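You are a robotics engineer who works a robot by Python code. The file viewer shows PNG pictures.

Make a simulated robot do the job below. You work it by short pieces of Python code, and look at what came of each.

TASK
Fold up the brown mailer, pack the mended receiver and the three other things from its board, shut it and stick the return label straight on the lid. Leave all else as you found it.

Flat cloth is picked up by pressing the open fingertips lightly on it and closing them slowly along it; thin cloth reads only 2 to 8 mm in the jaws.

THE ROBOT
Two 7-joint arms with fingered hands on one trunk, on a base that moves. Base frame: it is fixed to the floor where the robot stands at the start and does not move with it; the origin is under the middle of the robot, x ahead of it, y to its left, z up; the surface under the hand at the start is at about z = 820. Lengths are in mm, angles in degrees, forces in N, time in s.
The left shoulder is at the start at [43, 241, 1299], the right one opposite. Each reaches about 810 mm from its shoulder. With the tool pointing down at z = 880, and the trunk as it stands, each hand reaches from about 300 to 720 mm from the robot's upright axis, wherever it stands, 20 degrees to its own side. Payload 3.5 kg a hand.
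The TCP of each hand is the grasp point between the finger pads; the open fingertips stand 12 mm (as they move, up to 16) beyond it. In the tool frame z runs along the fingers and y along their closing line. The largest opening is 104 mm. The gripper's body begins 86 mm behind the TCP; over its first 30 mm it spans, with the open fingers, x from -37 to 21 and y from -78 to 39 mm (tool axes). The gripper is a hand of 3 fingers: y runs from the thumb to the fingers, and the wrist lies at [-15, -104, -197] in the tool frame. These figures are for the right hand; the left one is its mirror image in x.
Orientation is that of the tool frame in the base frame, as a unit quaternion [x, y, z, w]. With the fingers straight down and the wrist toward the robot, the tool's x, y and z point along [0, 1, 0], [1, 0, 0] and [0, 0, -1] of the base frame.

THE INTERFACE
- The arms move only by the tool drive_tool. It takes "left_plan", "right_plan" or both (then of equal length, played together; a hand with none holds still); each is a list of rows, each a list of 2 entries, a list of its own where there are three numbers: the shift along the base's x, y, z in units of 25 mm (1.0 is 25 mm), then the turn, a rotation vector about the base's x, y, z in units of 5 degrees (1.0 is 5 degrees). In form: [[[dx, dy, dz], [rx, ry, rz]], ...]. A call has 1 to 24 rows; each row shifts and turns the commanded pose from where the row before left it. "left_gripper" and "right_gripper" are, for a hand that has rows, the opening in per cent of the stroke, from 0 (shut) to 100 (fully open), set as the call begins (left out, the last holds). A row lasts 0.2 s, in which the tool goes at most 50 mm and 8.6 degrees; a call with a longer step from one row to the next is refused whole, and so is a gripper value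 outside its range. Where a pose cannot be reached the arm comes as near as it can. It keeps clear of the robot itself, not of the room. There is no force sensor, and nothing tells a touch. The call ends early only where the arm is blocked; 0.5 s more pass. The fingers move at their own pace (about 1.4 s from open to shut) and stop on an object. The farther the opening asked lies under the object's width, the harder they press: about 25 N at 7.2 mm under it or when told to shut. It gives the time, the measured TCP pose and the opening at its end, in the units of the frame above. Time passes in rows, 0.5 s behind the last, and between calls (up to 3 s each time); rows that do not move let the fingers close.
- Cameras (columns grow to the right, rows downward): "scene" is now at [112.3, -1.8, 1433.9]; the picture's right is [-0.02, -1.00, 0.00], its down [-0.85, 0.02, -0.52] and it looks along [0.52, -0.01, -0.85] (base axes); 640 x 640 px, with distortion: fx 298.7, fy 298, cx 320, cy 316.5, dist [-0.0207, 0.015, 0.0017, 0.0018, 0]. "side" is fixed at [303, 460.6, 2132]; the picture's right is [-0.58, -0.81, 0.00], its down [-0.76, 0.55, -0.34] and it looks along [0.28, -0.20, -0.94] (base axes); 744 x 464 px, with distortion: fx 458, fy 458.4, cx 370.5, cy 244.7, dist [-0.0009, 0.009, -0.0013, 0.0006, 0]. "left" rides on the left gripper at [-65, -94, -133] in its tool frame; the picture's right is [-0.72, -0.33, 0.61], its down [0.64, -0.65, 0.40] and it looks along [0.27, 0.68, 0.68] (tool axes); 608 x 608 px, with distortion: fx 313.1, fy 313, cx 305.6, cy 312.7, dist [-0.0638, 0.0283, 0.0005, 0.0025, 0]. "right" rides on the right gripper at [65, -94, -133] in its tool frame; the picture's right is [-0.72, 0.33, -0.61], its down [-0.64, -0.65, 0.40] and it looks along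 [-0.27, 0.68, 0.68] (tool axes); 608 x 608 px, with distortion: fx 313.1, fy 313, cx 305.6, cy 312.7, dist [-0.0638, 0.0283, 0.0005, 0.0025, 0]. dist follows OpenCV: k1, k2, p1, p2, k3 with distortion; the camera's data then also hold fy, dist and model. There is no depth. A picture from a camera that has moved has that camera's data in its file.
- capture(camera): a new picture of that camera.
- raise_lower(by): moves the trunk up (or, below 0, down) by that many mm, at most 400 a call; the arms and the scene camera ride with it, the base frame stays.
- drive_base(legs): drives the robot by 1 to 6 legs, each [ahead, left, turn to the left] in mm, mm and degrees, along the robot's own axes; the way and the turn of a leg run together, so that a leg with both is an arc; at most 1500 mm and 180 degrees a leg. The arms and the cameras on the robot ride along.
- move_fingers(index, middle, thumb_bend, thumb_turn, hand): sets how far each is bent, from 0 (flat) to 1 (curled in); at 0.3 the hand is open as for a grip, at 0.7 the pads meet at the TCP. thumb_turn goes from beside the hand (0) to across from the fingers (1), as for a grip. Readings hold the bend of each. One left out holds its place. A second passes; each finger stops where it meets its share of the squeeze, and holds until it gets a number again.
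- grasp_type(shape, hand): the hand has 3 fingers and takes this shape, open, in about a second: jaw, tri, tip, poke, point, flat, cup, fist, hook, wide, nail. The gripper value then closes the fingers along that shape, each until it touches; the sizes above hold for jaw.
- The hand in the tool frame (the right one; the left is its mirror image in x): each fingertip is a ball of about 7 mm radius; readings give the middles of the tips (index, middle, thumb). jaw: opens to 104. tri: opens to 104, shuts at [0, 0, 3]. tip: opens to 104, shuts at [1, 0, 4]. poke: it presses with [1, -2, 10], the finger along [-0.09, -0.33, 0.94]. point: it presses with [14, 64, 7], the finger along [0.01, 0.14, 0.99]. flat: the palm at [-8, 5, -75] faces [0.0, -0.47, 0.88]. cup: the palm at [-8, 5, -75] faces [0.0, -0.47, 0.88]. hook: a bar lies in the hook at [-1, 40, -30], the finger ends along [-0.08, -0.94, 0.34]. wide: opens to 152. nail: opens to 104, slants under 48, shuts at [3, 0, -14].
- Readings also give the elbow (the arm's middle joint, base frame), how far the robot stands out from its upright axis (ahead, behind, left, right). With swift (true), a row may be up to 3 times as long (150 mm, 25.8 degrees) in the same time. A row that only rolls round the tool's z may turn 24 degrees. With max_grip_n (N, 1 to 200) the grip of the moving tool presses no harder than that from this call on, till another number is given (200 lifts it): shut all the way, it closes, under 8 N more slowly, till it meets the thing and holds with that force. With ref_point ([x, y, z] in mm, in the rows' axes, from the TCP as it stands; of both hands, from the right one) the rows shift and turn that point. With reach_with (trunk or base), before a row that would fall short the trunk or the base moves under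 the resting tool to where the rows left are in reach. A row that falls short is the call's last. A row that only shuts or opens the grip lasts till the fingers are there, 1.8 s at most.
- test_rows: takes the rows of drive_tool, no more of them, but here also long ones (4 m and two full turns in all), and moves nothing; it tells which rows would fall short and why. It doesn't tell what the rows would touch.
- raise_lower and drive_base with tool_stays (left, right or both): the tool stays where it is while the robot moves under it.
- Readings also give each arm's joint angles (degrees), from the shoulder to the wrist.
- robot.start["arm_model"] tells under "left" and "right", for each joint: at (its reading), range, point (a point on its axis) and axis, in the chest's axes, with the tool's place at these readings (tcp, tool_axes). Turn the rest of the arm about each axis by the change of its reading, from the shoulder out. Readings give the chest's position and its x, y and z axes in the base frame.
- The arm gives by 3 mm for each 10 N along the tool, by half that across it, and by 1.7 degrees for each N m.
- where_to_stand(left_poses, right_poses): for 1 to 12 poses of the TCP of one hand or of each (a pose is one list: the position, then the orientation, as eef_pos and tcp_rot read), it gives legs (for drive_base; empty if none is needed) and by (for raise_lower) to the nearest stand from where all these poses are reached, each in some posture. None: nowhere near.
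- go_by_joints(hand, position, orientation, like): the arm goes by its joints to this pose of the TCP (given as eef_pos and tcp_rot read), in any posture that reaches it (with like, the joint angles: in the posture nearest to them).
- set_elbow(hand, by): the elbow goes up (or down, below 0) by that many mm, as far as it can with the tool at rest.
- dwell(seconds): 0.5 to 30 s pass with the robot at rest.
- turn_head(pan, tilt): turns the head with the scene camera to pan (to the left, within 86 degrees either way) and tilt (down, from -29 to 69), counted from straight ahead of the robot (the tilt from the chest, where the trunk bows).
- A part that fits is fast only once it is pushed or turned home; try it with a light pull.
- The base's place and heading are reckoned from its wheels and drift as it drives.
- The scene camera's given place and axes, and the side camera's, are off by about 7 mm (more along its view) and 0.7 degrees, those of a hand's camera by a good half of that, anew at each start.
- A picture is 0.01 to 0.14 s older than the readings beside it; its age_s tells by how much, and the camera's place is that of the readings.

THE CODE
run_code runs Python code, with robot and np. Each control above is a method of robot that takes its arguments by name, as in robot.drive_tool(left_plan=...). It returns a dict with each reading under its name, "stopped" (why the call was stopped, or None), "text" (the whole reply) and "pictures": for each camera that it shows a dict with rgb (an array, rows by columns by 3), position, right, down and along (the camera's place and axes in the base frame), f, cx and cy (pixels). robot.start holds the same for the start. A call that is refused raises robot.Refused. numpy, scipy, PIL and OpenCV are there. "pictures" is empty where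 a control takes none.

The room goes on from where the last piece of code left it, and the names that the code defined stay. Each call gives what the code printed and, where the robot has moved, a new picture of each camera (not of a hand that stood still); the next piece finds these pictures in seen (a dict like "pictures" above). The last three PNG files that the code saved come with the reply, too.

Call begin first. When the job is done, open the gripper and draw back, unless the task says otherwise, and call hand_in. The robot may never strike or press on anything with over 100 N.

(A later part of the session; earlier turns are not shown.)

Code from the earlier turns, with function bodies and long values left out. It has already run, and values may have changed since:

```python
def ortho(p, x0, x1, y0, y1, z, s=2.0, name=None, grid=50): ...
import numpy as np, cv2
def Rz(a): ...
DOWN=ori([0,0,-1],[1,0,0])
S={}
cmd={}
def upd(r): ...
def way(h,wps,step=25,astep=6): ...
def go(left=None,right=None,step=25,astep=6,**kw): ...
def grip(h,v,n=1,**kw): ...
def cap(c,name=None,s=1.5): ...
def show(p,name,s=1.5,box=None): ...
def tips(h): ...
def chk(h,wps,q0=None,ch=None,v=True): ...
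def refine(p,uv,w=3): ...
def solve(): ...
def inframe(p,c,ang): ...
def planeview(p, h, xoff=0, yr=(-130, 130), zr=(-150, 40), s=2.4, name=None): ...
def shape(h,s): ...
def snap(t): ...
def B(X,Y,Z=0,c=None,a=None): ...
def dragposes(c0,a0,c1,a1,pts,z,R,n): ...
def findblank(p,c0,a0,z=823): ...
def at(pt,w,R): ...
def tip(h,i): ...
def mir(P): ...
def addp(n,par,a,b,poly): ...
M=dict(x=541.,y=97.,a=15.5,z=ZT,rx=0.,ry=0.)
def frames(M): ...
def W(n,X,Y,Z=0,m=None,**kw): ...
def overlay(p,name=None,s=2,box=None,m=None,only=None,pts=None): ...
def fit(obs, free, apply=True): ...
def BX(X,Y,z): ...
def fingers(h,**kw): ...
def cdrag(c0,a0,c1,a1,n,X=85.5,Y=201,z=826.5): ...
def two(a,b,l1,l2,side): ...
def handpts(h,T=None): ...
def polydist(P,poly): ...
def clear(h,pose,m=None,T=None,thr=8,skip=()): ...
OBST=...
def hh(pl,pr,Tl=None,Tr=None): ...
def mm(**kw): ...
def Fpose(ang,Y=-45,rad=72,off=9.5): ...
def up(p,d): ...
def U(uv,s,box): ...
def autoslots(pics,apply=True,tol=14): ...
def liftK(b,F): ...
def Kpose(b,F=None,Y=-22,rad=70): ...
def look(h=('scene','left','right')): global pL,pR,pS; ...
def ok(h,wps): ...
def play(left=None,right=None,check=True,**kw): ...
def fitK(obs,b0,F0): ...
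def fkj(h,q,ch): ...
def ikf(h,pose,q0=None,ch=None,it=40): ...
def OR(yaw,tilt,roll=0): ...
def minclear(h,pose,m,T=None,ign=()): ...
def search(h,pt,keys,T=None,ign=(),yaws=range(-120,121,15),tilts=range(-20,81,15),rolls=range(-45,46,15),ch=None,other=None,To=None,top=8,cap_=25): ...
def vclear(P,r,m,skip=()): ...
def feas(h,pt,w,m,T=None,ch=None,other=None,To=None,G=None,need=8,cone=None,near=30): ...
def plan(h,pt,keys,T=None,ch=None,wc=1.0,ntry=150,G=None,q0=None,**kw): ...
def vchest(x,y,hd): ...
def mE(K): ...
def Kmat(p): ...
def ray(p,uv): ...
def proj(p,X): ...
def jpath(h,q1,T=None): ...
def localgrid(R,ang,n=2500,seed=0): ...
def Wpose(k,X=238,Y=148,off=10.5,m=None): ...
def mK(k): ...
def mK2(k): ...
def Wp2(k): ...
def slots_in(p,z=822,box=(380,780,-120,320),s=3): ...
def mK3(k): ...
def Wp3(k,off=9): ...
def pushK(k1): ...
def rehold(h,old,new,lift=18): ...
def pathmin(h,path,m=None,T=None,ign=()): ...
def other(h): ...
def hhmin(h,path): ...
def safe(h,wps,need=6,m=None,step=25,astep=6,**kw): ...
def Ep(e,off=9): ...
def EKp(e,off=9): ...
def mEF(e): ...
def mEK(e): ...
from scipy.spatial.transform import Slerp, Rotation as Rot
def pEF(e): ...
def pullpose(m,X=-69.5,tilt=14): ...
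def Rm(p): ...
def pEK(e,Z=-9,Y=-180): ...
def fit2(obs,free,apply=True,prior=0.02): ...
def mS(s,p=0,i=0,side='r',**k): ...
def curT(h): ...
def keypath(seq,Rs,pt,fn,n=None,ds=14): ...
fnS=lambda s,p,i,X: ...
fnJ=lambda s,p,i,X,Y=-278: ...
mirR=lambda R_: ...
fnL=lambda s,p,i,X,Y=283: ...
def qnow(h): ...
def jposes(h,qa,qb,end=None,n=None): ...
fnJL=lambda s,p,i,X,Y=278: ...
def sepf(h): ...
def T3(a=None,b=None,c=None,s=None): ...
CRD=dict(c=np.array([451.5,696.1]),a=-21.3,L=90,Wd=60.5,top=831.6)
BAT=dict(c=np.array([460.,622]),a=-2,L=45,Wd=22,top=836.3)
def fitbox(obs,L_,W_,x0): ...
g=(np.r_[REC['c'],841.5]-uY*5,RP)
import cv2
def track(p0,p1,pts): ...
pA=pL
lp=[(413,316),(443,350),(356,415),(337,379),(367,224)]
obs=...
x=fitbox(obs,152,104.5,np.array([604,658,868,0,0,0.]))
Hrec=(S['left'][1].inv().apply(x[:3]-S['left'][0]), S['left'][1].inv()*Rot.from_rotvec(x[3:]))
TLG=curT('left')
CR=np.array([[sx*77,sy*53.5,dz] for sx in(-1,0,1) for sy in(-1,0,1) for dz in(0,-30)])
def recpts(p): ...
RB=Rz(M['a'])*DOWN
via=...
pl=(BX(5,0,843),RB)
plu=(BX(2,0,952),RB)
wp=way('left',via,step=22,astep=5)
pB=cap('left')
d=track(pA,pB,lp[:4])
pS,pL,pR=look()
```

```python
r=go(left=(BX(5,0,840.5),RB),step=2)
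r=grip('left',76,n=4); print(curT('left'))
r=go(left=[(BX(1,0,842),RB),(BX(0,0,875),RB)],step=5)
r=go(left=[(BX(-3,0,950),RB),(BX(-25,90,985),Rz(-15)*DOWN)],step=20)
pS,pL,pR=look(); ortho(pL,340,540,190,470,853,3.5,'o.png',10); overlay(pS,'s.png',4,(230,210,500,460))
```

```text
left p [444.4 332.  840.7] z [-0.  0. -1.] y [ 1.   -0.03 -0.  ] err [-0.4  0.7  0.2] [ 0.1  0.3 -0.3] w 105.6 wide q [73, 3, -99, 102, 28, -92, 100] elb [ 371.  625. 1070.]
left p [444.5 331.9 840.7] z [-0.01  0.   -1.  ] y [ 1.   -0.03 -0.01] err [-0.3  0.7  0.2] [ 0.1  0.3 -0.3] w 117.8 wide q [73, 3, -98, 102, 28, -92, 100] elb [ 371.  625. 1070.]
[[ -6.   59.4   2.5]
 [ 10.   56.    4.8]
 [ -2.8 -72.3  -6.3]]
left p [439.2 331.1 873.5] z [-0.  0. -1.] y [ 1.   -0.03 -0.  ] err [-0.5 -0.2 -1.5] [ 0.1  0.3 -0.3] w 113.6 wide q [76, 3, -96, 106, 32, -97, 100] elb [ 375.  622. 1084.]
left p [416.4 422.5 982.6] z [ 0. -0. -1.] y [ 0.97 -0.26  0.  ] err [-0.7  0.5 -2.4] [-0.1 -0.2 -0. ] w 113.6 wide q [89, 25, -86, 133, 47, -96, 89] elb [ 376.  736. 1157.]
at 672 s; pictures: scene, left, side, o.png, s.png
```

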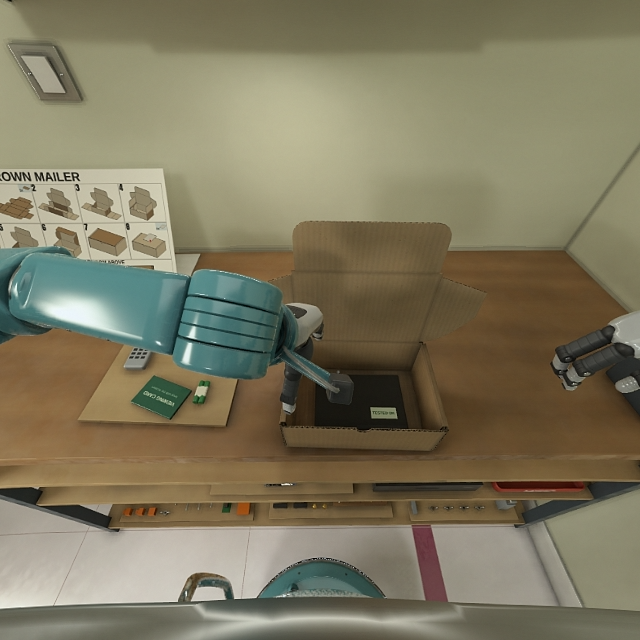

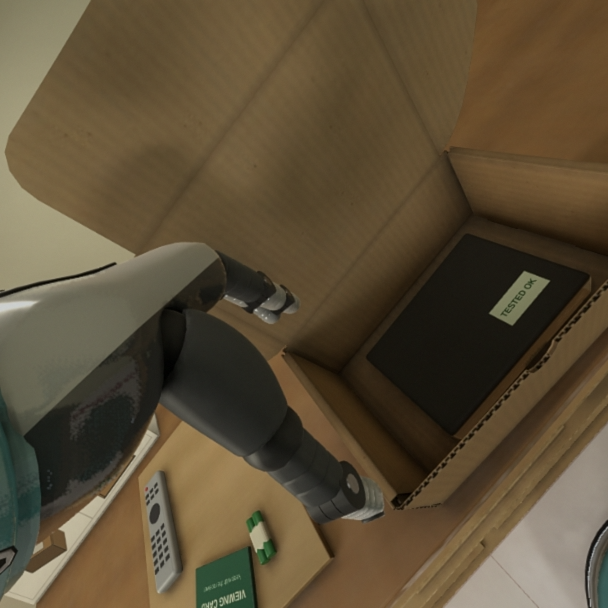

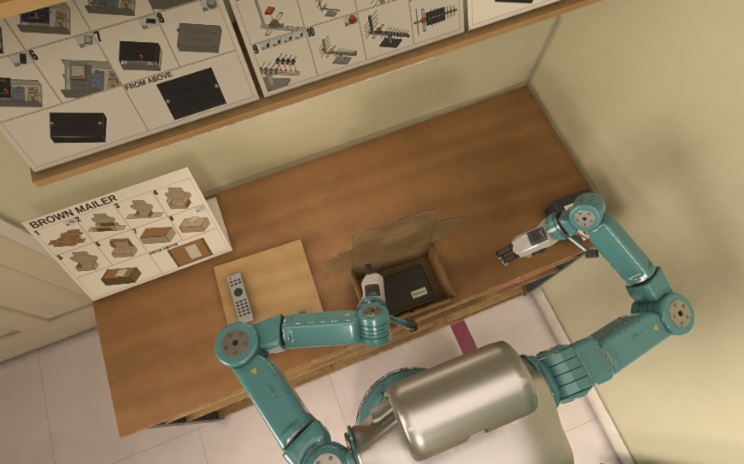

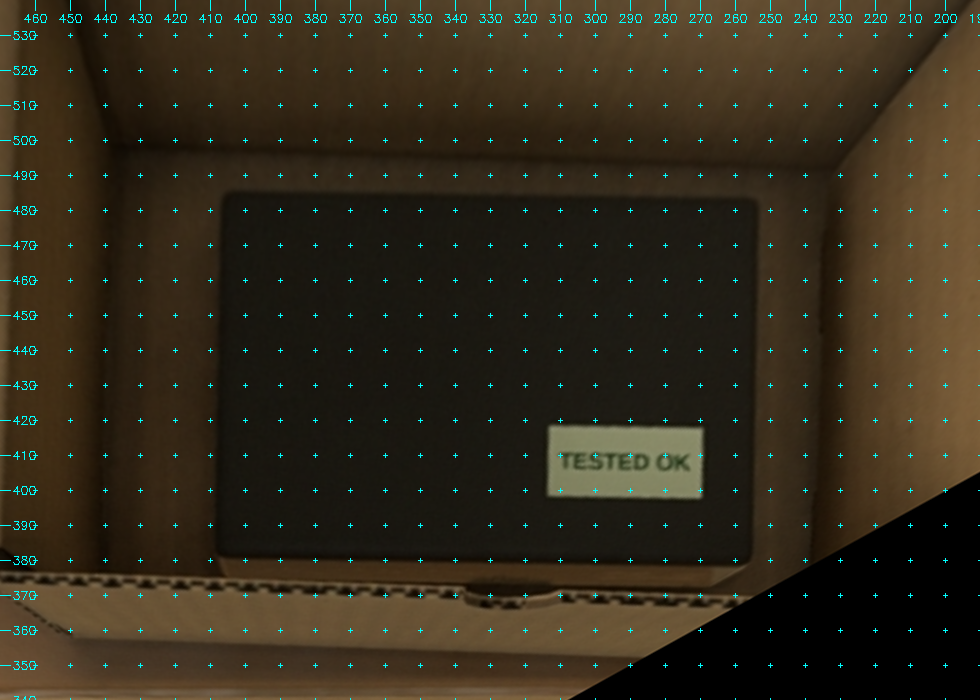

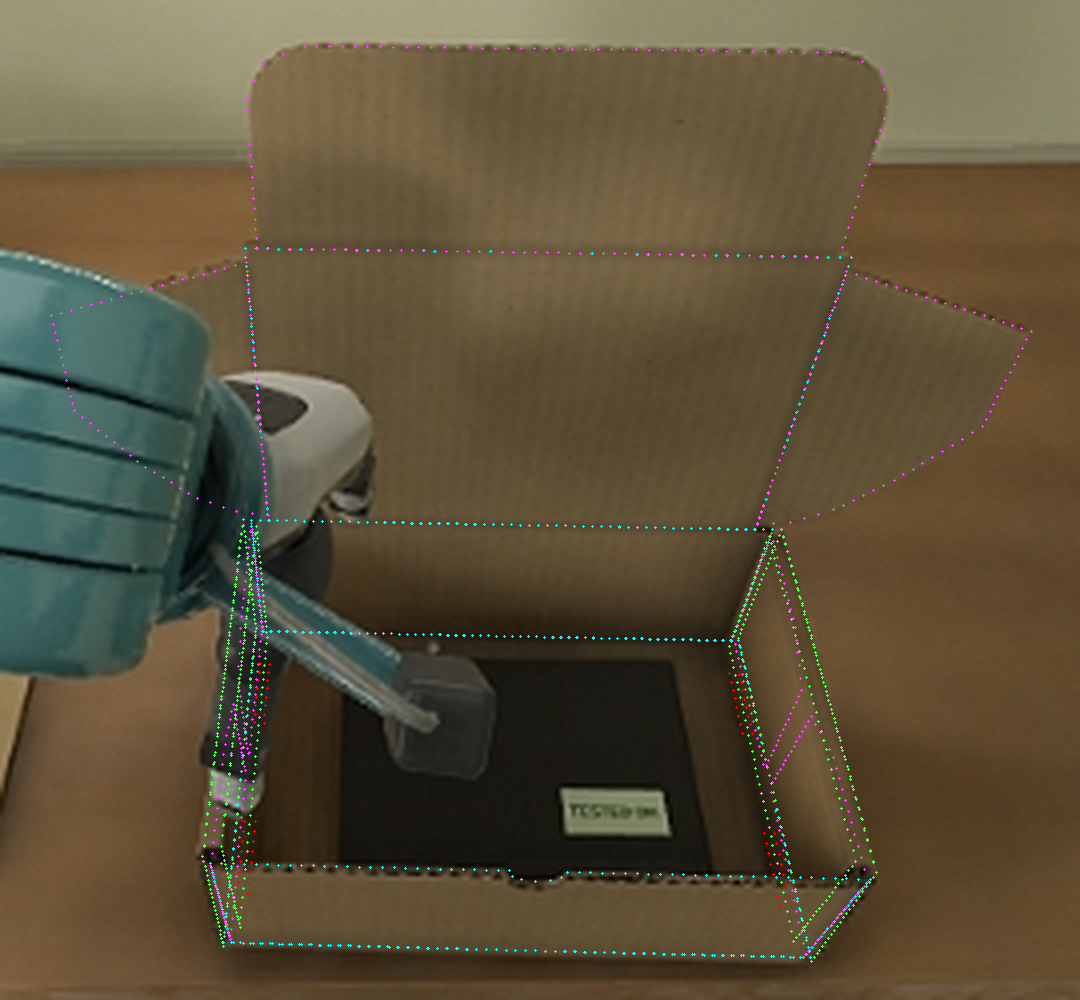

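```python
OBST['recv']=((512,750,820),(660,797,843))
OBST['rin']=((380,254,820),(485,408,853))
RC=Rz(CRD['a'])*DOWN
gC=(np.r_[CRD['c'],836.],RC)
print(ok('left',[(np.array([440,560,985.]),RC),up(gC,100),gC])); _=chk('left',[up(gC,100),gC])
r=shape('left','jaw'); r=grip('left',74,n=4); TL74=curT('left'); print(TL74)
r=safe('left',[(np.array([440,560,985.]),RC),up(gC,100),up(gC,30)],need=8,step=30)
pS,pL,pR=look(); ortho(pL,390,520,590,770,831.6,5,'o.png',10); print(tips('left'))
```

```text
True
left [454. 696. 936.] ep 0 er 0 [85, 83, -90, 131, 59, -49, 36] elb [ 158.  934. 1182.] wr [ 362.  748. 1133.]
left [454. 696. 836.] ep 0 er 0 [71, 77, -95, 122, 38, -37, 47] elb [ 180.  925. 1151.] wr [ 362.  748. 1033.]
jaw [[-5.5, 58.1, 3.5], [10.8, 59.6, 4.1], [-0.2, -59.5, 2.3]] [0.31, 0.3, 0.29, 0.97] 97.0
left p [416.3 422.4 982.9] z [ 0. -0. -1.] y [ 0.97 -0.26  0.  ] err [-0.8  0.4 -2.1] [-0.2 -0.2  0.1] w 77.8 jaw q [89, 24, -86, 133, 47, -96, 90] elb [ 376.  736. 1157.]
[[ -5.4  44.8   3.8]
 [ 11.   46.    4. ]
 [ -0.3 -46.    3.5]]
left p [453.3 693.6 863.9] z [-0. -0. -1.] y [ 0.93 -0.36 -0.  ] err [-0.2 -2.5 -2.1] [-0.1  0.2 -0. ] w 77.8 jaw q [72, 78, -93, 125, 43, -41, 44] elb [ 173.  926. 1159.]
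[[493.0992554  672.28868036 859.95227601]
 [500.18142382 687.12854683 859.70478109]
 [410.37605967 710.06744206 860.5671357 ]]
at 678 s; pictures: scene, left, side, o.png
```

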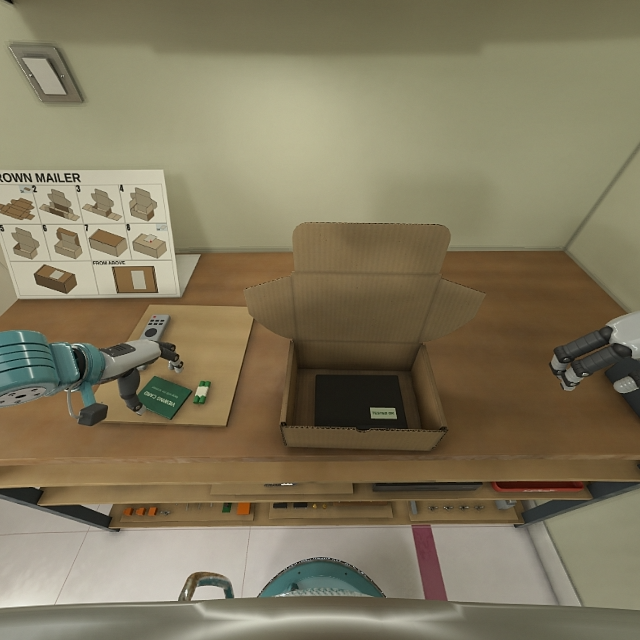

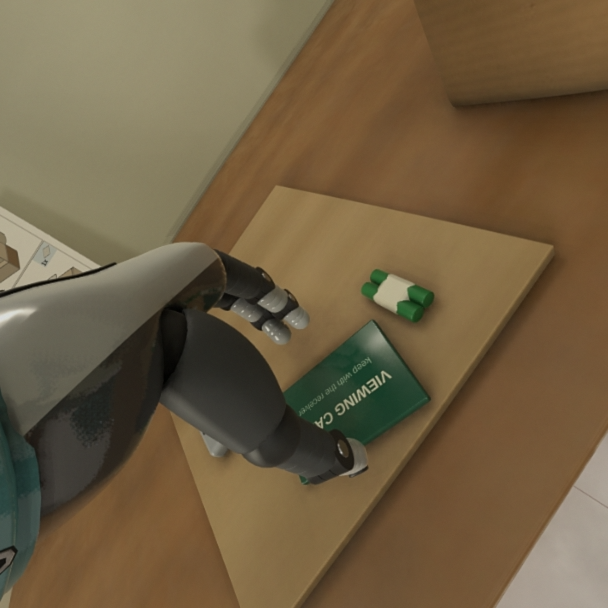

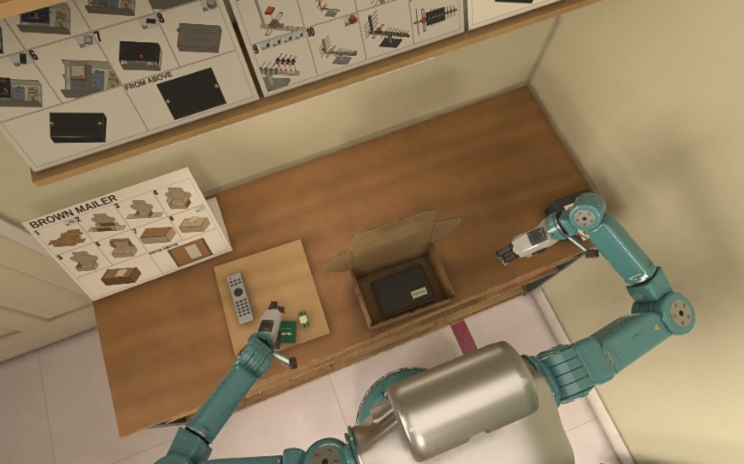

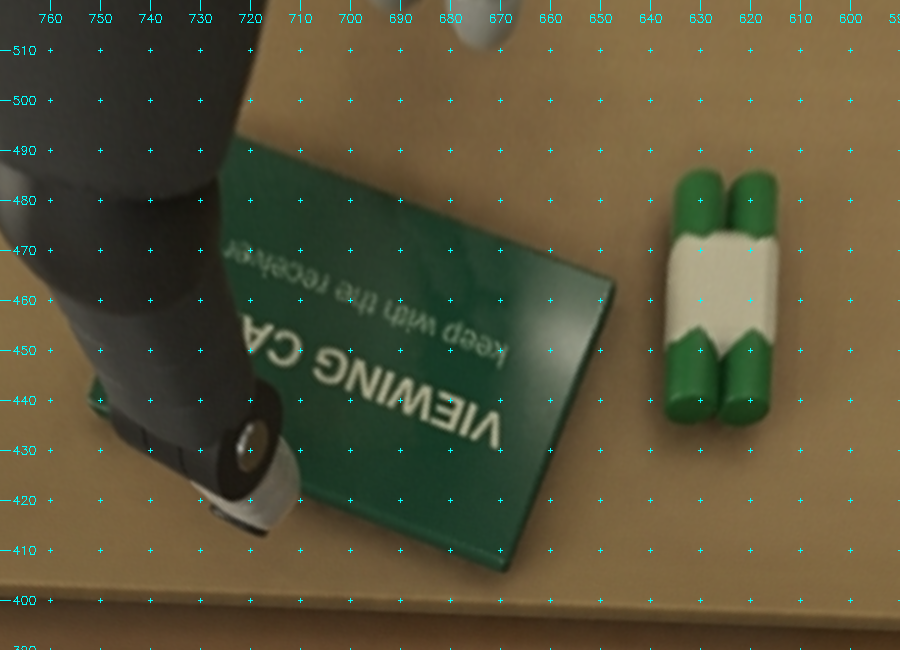

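```python
CRD['c']=np.array([452,699.]); BAT['c']=np.array([461,625.])
gC=(np.r_[CRD['c'],836.],RC)
r=grip('left',68,n=2)
r=go(left=[up(gC,10),gC],step=5); print(tips('left'))
r=grip('left',0,n=7,max_grip_n=10); r=robot.dwell(seconds=1.5); upd(r); print(curT('left'),r['left_grip_width'],tips('left'))
pA=cap('left')
r=go(left=up(gC,18),step=5)
pS,pL,pR=look(); show(pL,'l.png',3,(220,240,480,520)); show(pS,'s.png',8,(100,330,230,430)); print(curT('left'))
```

```text
left p [453.5 693.9 864.4] z [-0.  0. -1.] y [ 0.93 -0.36 -0.  ] err [-0.  -2.2 -1.6] [0.  0.2 0.1] w 65.3 jaw q [72, 79, -92, 125, 43, -41, 44] elb [ 173.  930. 1159.]
left p [452.9 696.2 839.9] z [ 0. -0. -1.] y [ 0.93 -0.36  0.  ] err [ 0.9 -2.8  3.9] [-0.1 -0.2 -0. ] w 71.9 jaw q [69, 78, -93, 122, 39, -37, 46] elb [ 177.  926. 1154.]
[[489.07166752 675.73916377 836.48418536]
 [494.88708095 691.18166884 836.48223525]
 [411.79098963 712.89437358 836.70146438]]
left p [453.1 695.8 840.4] z [ 0. -0. -1.] y [ 0.93 -0.36  0.  ] err [ 1.1 -3.2  4.4] [-0.2 -0.2 -0. ] w 57.7 jaw q [69, 77, -93, 122, 39, -37, 46] elb [ 177.  926. 1154.]
[[ -6.3  34.3   4.7]
 [ 10.7  34.4   4. ]
 [ -0.3 -37.6   3.3]] 57.7 [[482.78282912 677.46772049 835.83344345]
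 [489.05775214 693.26891288 836.50251763]
 [417.98703782 709.21343488 836.96704288]]
left p [452.2 697.1 851.5] z [-0. -0. -1.] y [ 0.93 -0.36 -0.  ] err [ 0.2 -1.9 -2.5] [-0.1  0.1 -0. ] w 15.7 jaw q [70, 78, -92, 124, 41, -39, 45] elb [ 171.  927. 1161.]
[[ -6.   13.    3.8]
 [ 11.5  14.5   4.6]
 [ -0.1 -16.5   2.6]]
at 686 s; pictures: scene, left, side, l.png, s.png
```

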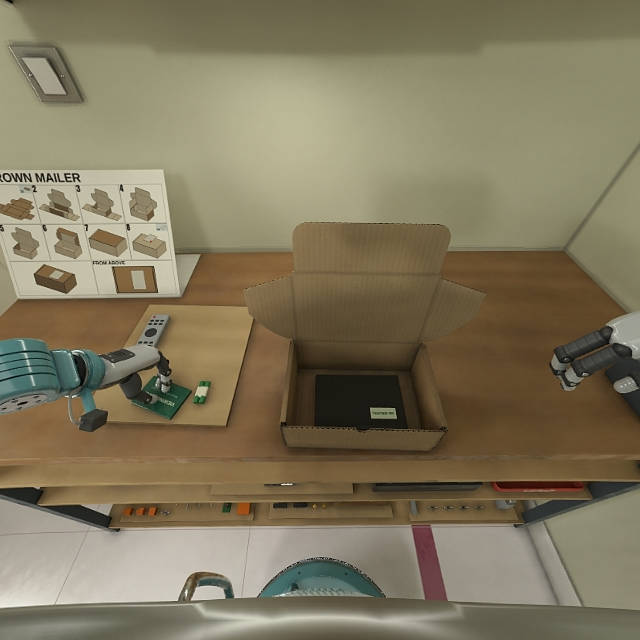

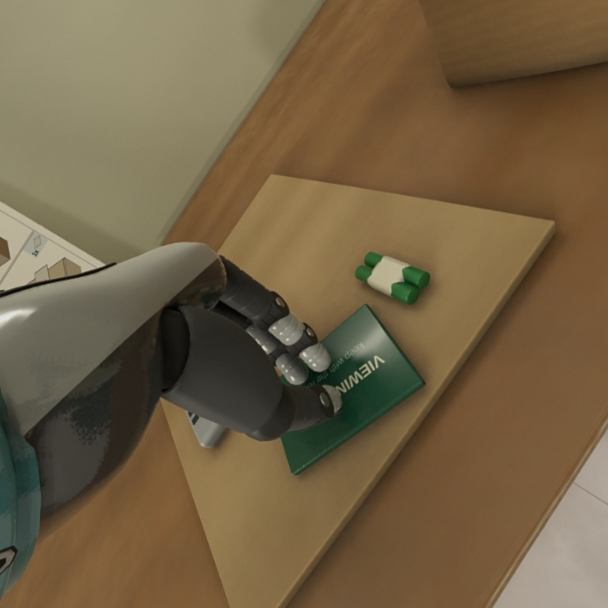

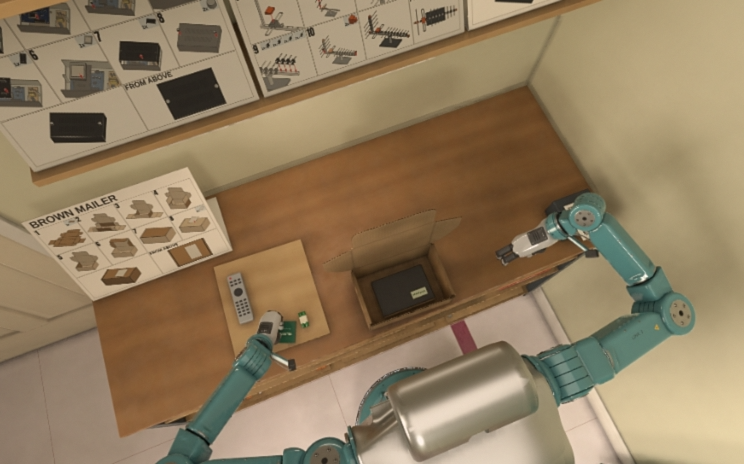

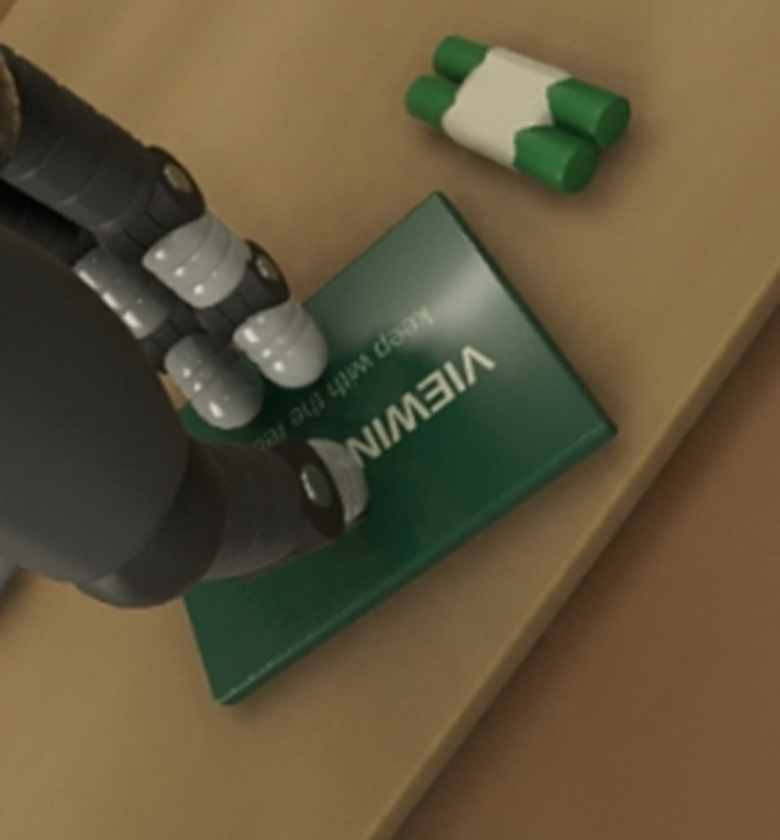

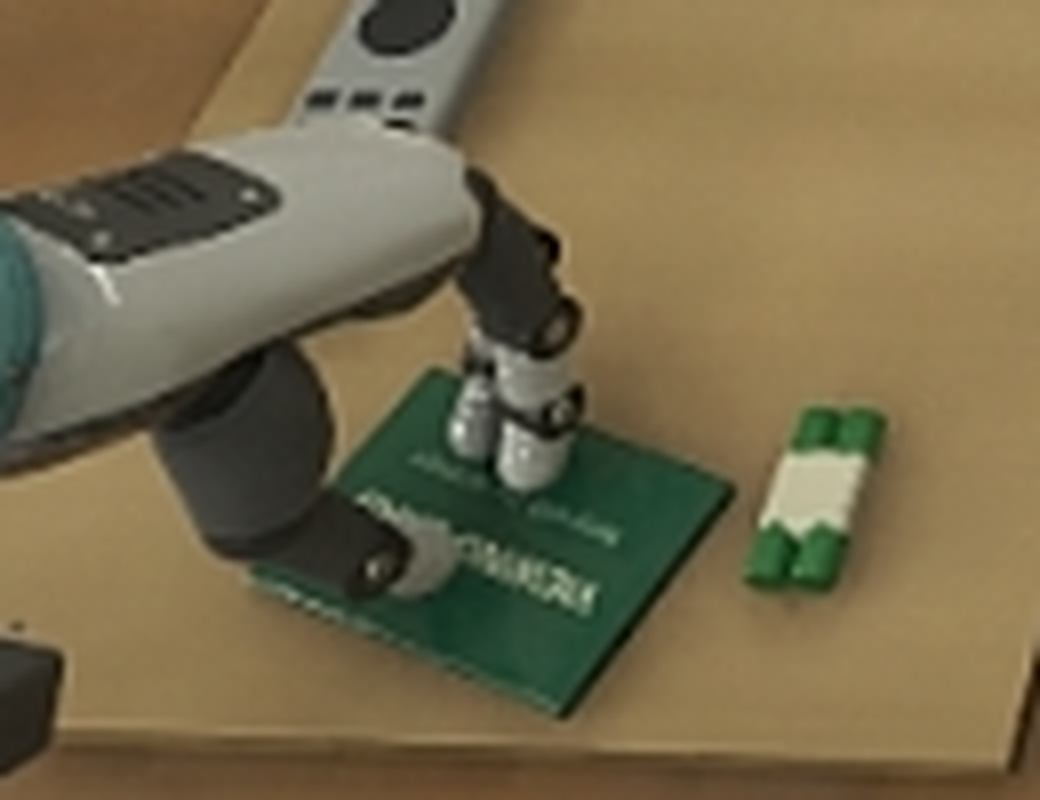

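```python
r=grip('left',58,n=4)
RBt=Rz(BAT['a'])*DOWN
gB=(np.r_[BAT['c']+np.array([0,-1]),840.],RBt)
r=go(left=[up(cmd['left'],15),up(gB,28)],step=20)
pL=cap('left'); ortho(pL,400,520,580,700,834,6,'o.png',10); print(tips('left'))
```

```text
left p [452.1 697.  851.6] z [-0.  0. -1.] y [ 0.93 -0.36 -0.  ] err [ 0.1 -2.  -2.4] [0.1 0.1 0.1] w 58.9 jaw q [70, 78, -92, 124, 41, -39, 45] elb [ 171.  927. 1161.]
left p [459.  623.2 867.5] z [ 0. -0. -1.] y [ 1.   -0.03  0.  ] err [-2.  -0.8 -0.5] [-0.2 -0.3  0.3] w 58.9 jaw q [70, 62, -90, 131, 27, -70, 79] elb [ 241.  891. 1123.]
[[495.75912053 616.41766046 863.89697037]
 [496.05251283 633.01468667 863.43583915]
 [420.6412894  623.8477751  864.71845866]]
at 689 s; pictures: scene, left, side, o.png
```

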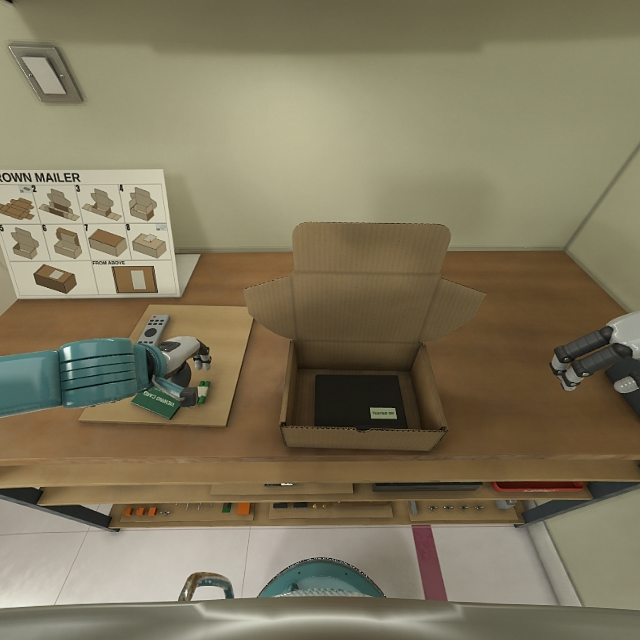

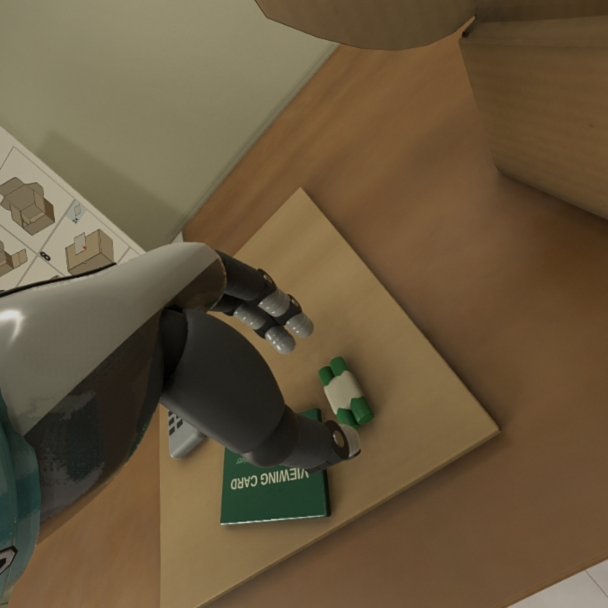

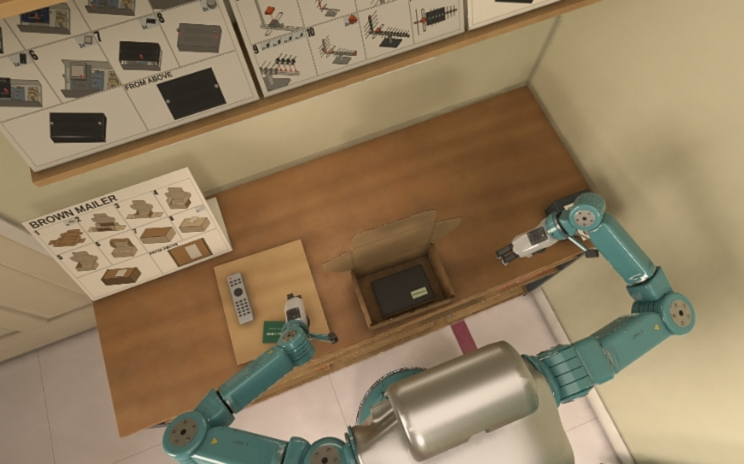

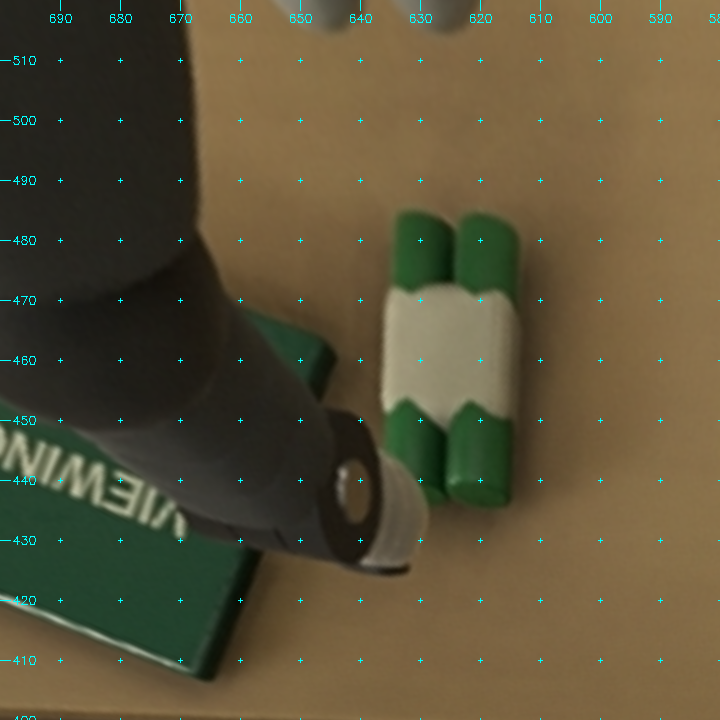

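```python
gB=(np.array([463.,624.3,839.]),RBt)
r=go(left=[up(gB,12),gB],step=5); print(tips('left'))
r=grip('left',0,n=7,max_grip_n=8); r=robot.dwell(seconds=1.5); upd(r); print(curT('left'),r['left_grip_width'],tips('left'))
r=go(left=up(gB,18),step=5)
pA=cap('left'); r=robot.dwell(seconds=1.5); upd(r)
pS,pL,pR=look(); show(pL,'l.png',4,(240,270,420,480)); print(curT('left'),r['left_grip_width'])
```

```text
left p [463.2 623.7 840.1] z [ 0.  0. -1.] y [ 1.   -0.03  0.  ] err [ 0.2 -0.6  1.1] [ 0.3 -0.2  0.1] w 59.3 jaw q [67, 61, -91, 127, 23, -67, 80] elb [ 244.  886. 1109.]
[[499.92293165 616.81138464 836.40623617]
 [500.28861457 633.41027202 836.08496734]
 [424.83911139 624.56268093 837.35878119]]
left p [465.2 623.9 841.9] z [ 0.01  0.   -1.  ] y [ 1.   -0.03  0.01] err [ 2.2 -0.4  2.9] [ 0.1 -0.6  0.1] w 39.1 jaw q [66, 61, -91, 127, 23, -67, 80] elb [ 244.  886. 1109.]
[[ -5.9  22.2   3.4]
 [ 11.1  22.5   3.4]
 [ -0.5 -33.1   3.5]] 37.8 [[485.23945951 617.370571   837.90249666]
 [486.14421807 634.34912382 837.89000163]
 [430.16760997 624.73470764 837.55481914]]
left p [463.9 623.  855.4] z [-0.  0. -1.] y [ 1.   -0.03 -0.  ] err [ 0.9 -1.3 -1.6] [0.2 0.  0.1] w 37.4 jaw q [68, 61, -89, 129, 26, -69, 78] elb [ 243.  890. 1117.]
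[[ -6.1  22.2   4.1]
 [ 11.1  22.5   3.4]
 [ -0.5 -33.1   3.5]] 37.4
at 697 s; pictures: scene, left, side, l.png
```

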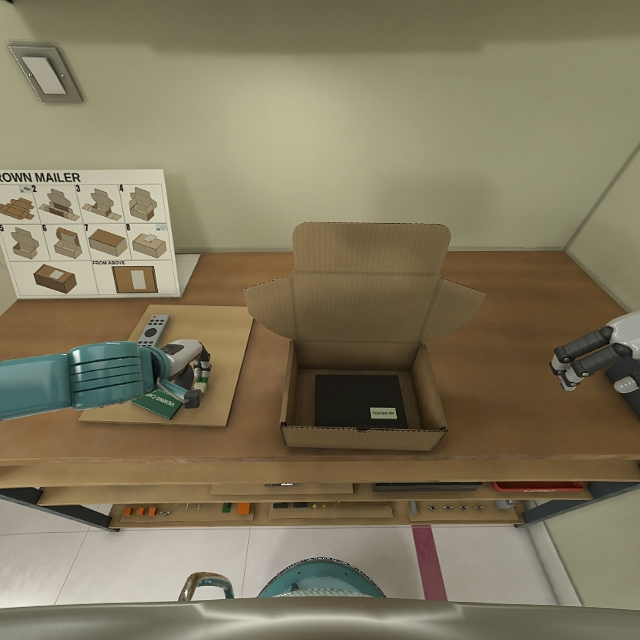

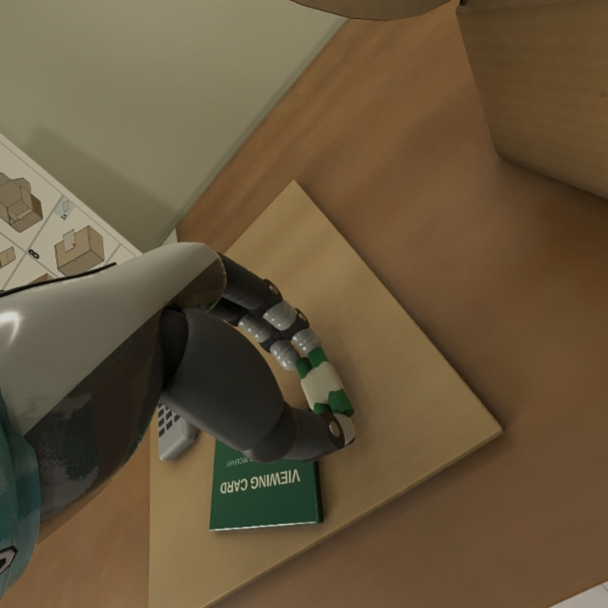

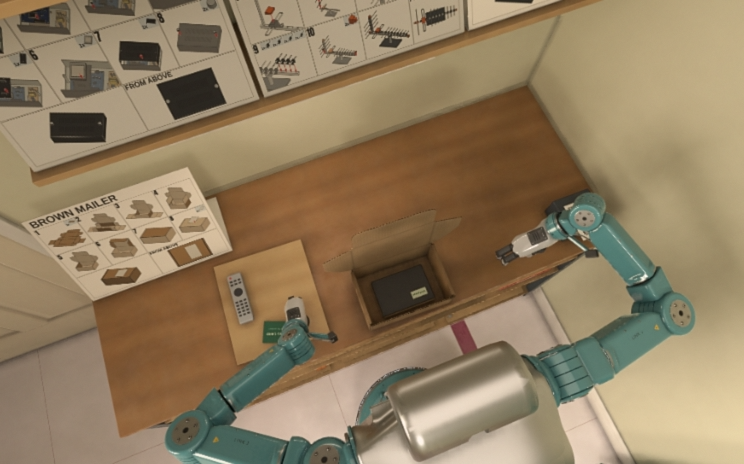

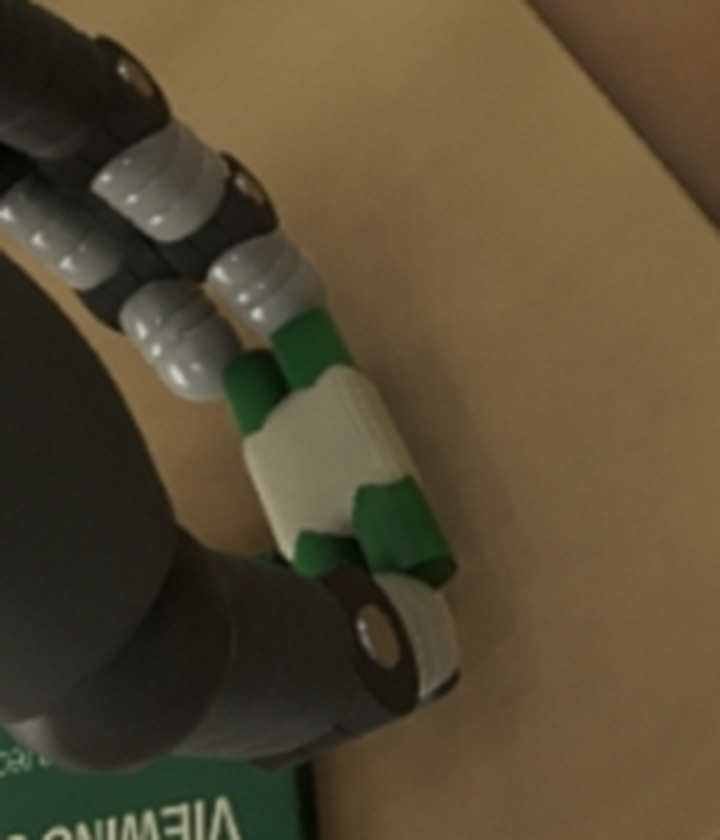

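```python
TLB=curT('left'); RY=Rz(M['a']-90)*DOWN
pb=(BX(-41,-53,869.5),RY)
print(clear('left',pb,M,TLB,thr=15))
via=[up(gB,95),(np.array([425,540,950.]),Rz(-35)*DOWN),(BX(-30,60,955),RY),up(pb,70),up(pb,14)]
wp=way('left',via,step=20,astep=5); print(pathmin('left',wp,T=TLB),ok('left',wp[::2]+[pb]))
r=play(left=wp); print(curT('left'))
pL=cap('left'); show(pL,'l0.png',1.5)
r=go(left=pb,step=4)
pL=cap('left'); show(pL,'l1.png',3,(220,230,520,520))
```

```text
{'eFr:middleP': 11, 'eFr:middle': 11, 'Sr:middleP': 14, 'Sr:middle': 14, 'Pr:indexP': 14, 'Pr:index': 14, 'Pr:middleP': 9, 'Pr:middle': 9, 'Ir:indexP': 14, 'Ir:index': 14, 'Ir:middleP': 8, 'Ir:middle': 8, 'rin:index': 5, 'rin:middle': 6, 'rin:thumb': 6}
(9, 'Pr:middleP') True
left p [395.9 278.8 881. ] z [ 0. -0. -1.] y [-0.03 -1.    0.  ] err [-1.4 -0.7 -2.5] [-0.1 -0.2  0. ] w 37.8 jaw q [82, 9, -96, 98, 75, -47, -2] elb [ 382.  659. 1112.]
[[ -6.5  22.2   4.3]
 [ 11.1  22.5   3.4]
 [  1.1 -32.4   3.6]]
left p [396.2 277.8 868.1] z [ 0. -0. -1.] y [-0.03 -1.    0.  ] err [-1.2 -1.7 -1.4] [-0.1 -0.2  0. ] w 37.8 jaw q [81, 9, -96, 97, 74, -46, -3] elb [ 382.  661. 1107.]
at 706 s; pictures: scene, left, side, l0.png, l1.png
```

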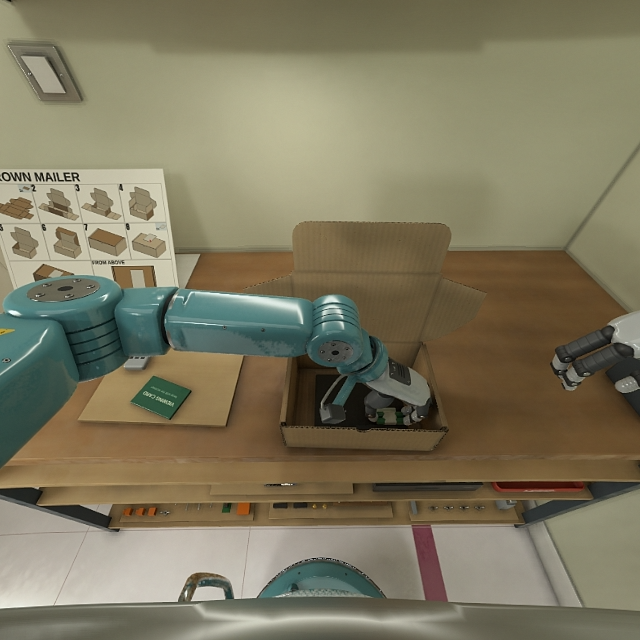

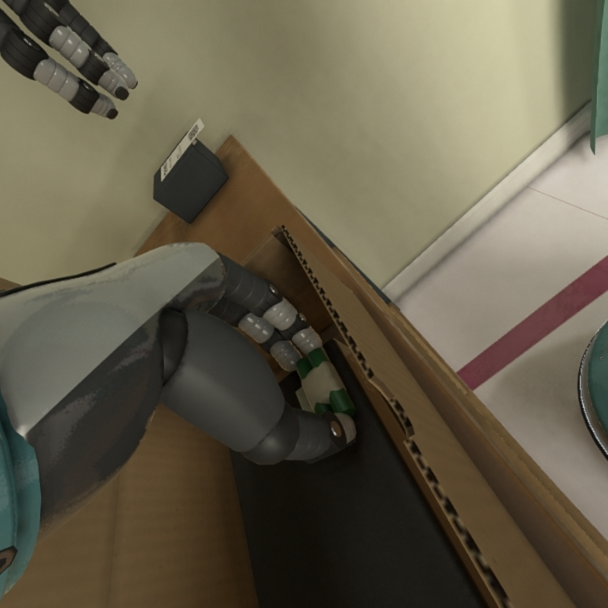

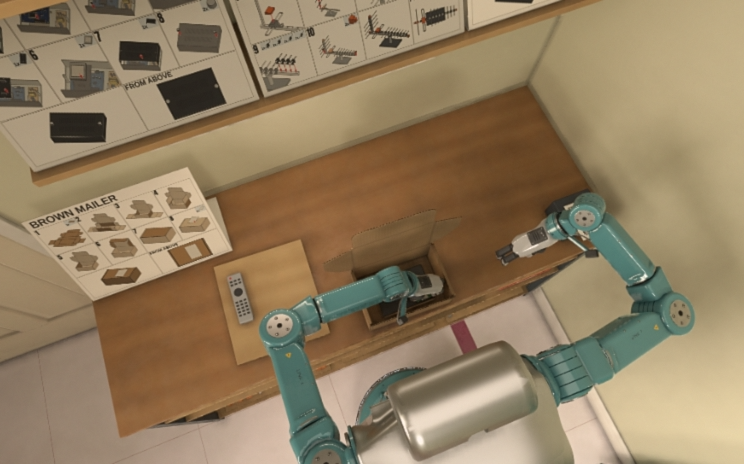

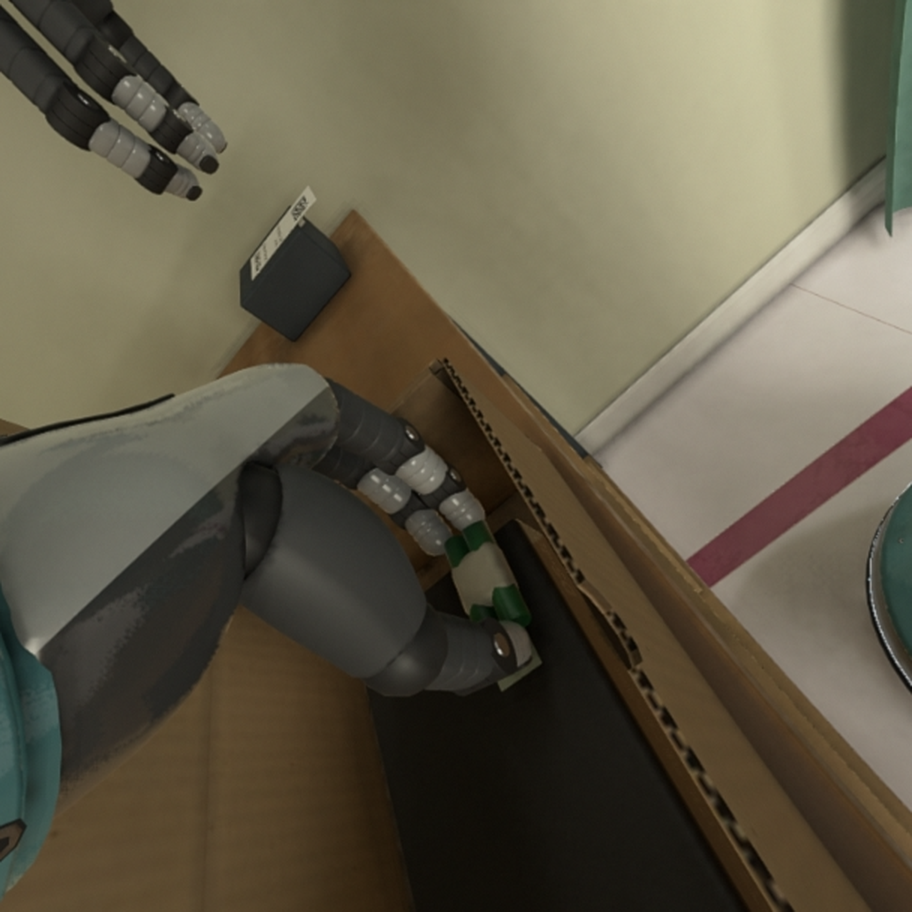

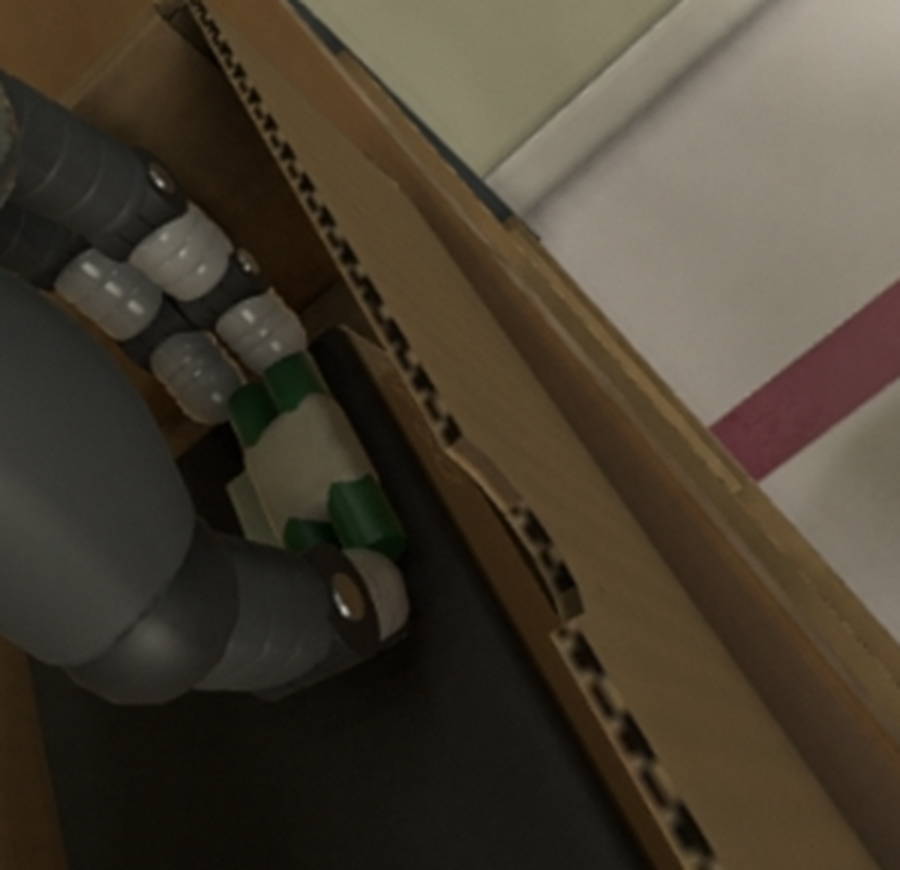

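```python
r=grip('left',53,n=4)
r=go(left=[up(pb,np.array([0,4,3])),up(pb,np.array([0,6,30]))],step=6)
r=go(left=[up(pb,np.array([0,12,85])),(BX(-25,90,965),Rz(-60)*DOWN)],step=22)
pS,pL,pR=look(); show(pS,'s.png',4,(230,260,500,460)); ortho(pL,340,540,190,470,858,3.5,'o.png',10)
gC=(np.r_[CRD['c'],839.],RC)
r=go(left=[(np.array([440,580,950.]),RC),up(gC,70),up(gC,25)],step=30,lg=68)
pL=cap('left'); ortho(pL,390,520,540,770,831.6,5,'o2.png',10); print(tips('left'))
```

```text
left p [396.6 278.3 868.3] z [ 0. -0. -1.] y [-0.03 -1.    0.  ] err [-0.8 -1.1 -1.2] [-0.1 -0.2  0. ] w 55.8 jaw q [81, 9, -96, 97, 74, -46, -3] elb [ 380.  657. 1103.]
left p [395.7 284.9 897.8] z [ 0.01 -0.   -1.  ] y [-0.03 -1.    0.  ] err [-1.6 -0.5 -1.7] [-0.1 -0.4  0. ] w 54.9 jaw q [83, 11, -94, 100, 76, -49, -2] elb [ 387.  669. 1122.]
left p [417.5 420.6 962.8] z [ 0. -0. -1.] y [ 0.5  -0.87  0.  ] err [ 0.4 -1.4 -2.2] [-0.1 -0.1 -0.2] w 54.9 jaw q [90, 37, -89, 128, 62, -59, 36] elb [ 350.  799. 1161.]
left p [451.9 696.8 862.1] z [-0.  0. -1.] y [ 0.93 -0.36 -0.  ] err [-0.1 -2.2 -1.9] [0.2 0.1 0.2] w 71.7 jaw q [72, 79, -93, 125, 43, -40, 44] elb [ 172.  928. 1161.]
[[488.51867647 675.73408356 857.76710717]
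 [495.27742685 691.88501786 857.52916964]
 [412.05868741 712.58964185 858.51403054]]
at 715 s; pictures: scene, left, side, s.png, o.png, o2.png
```

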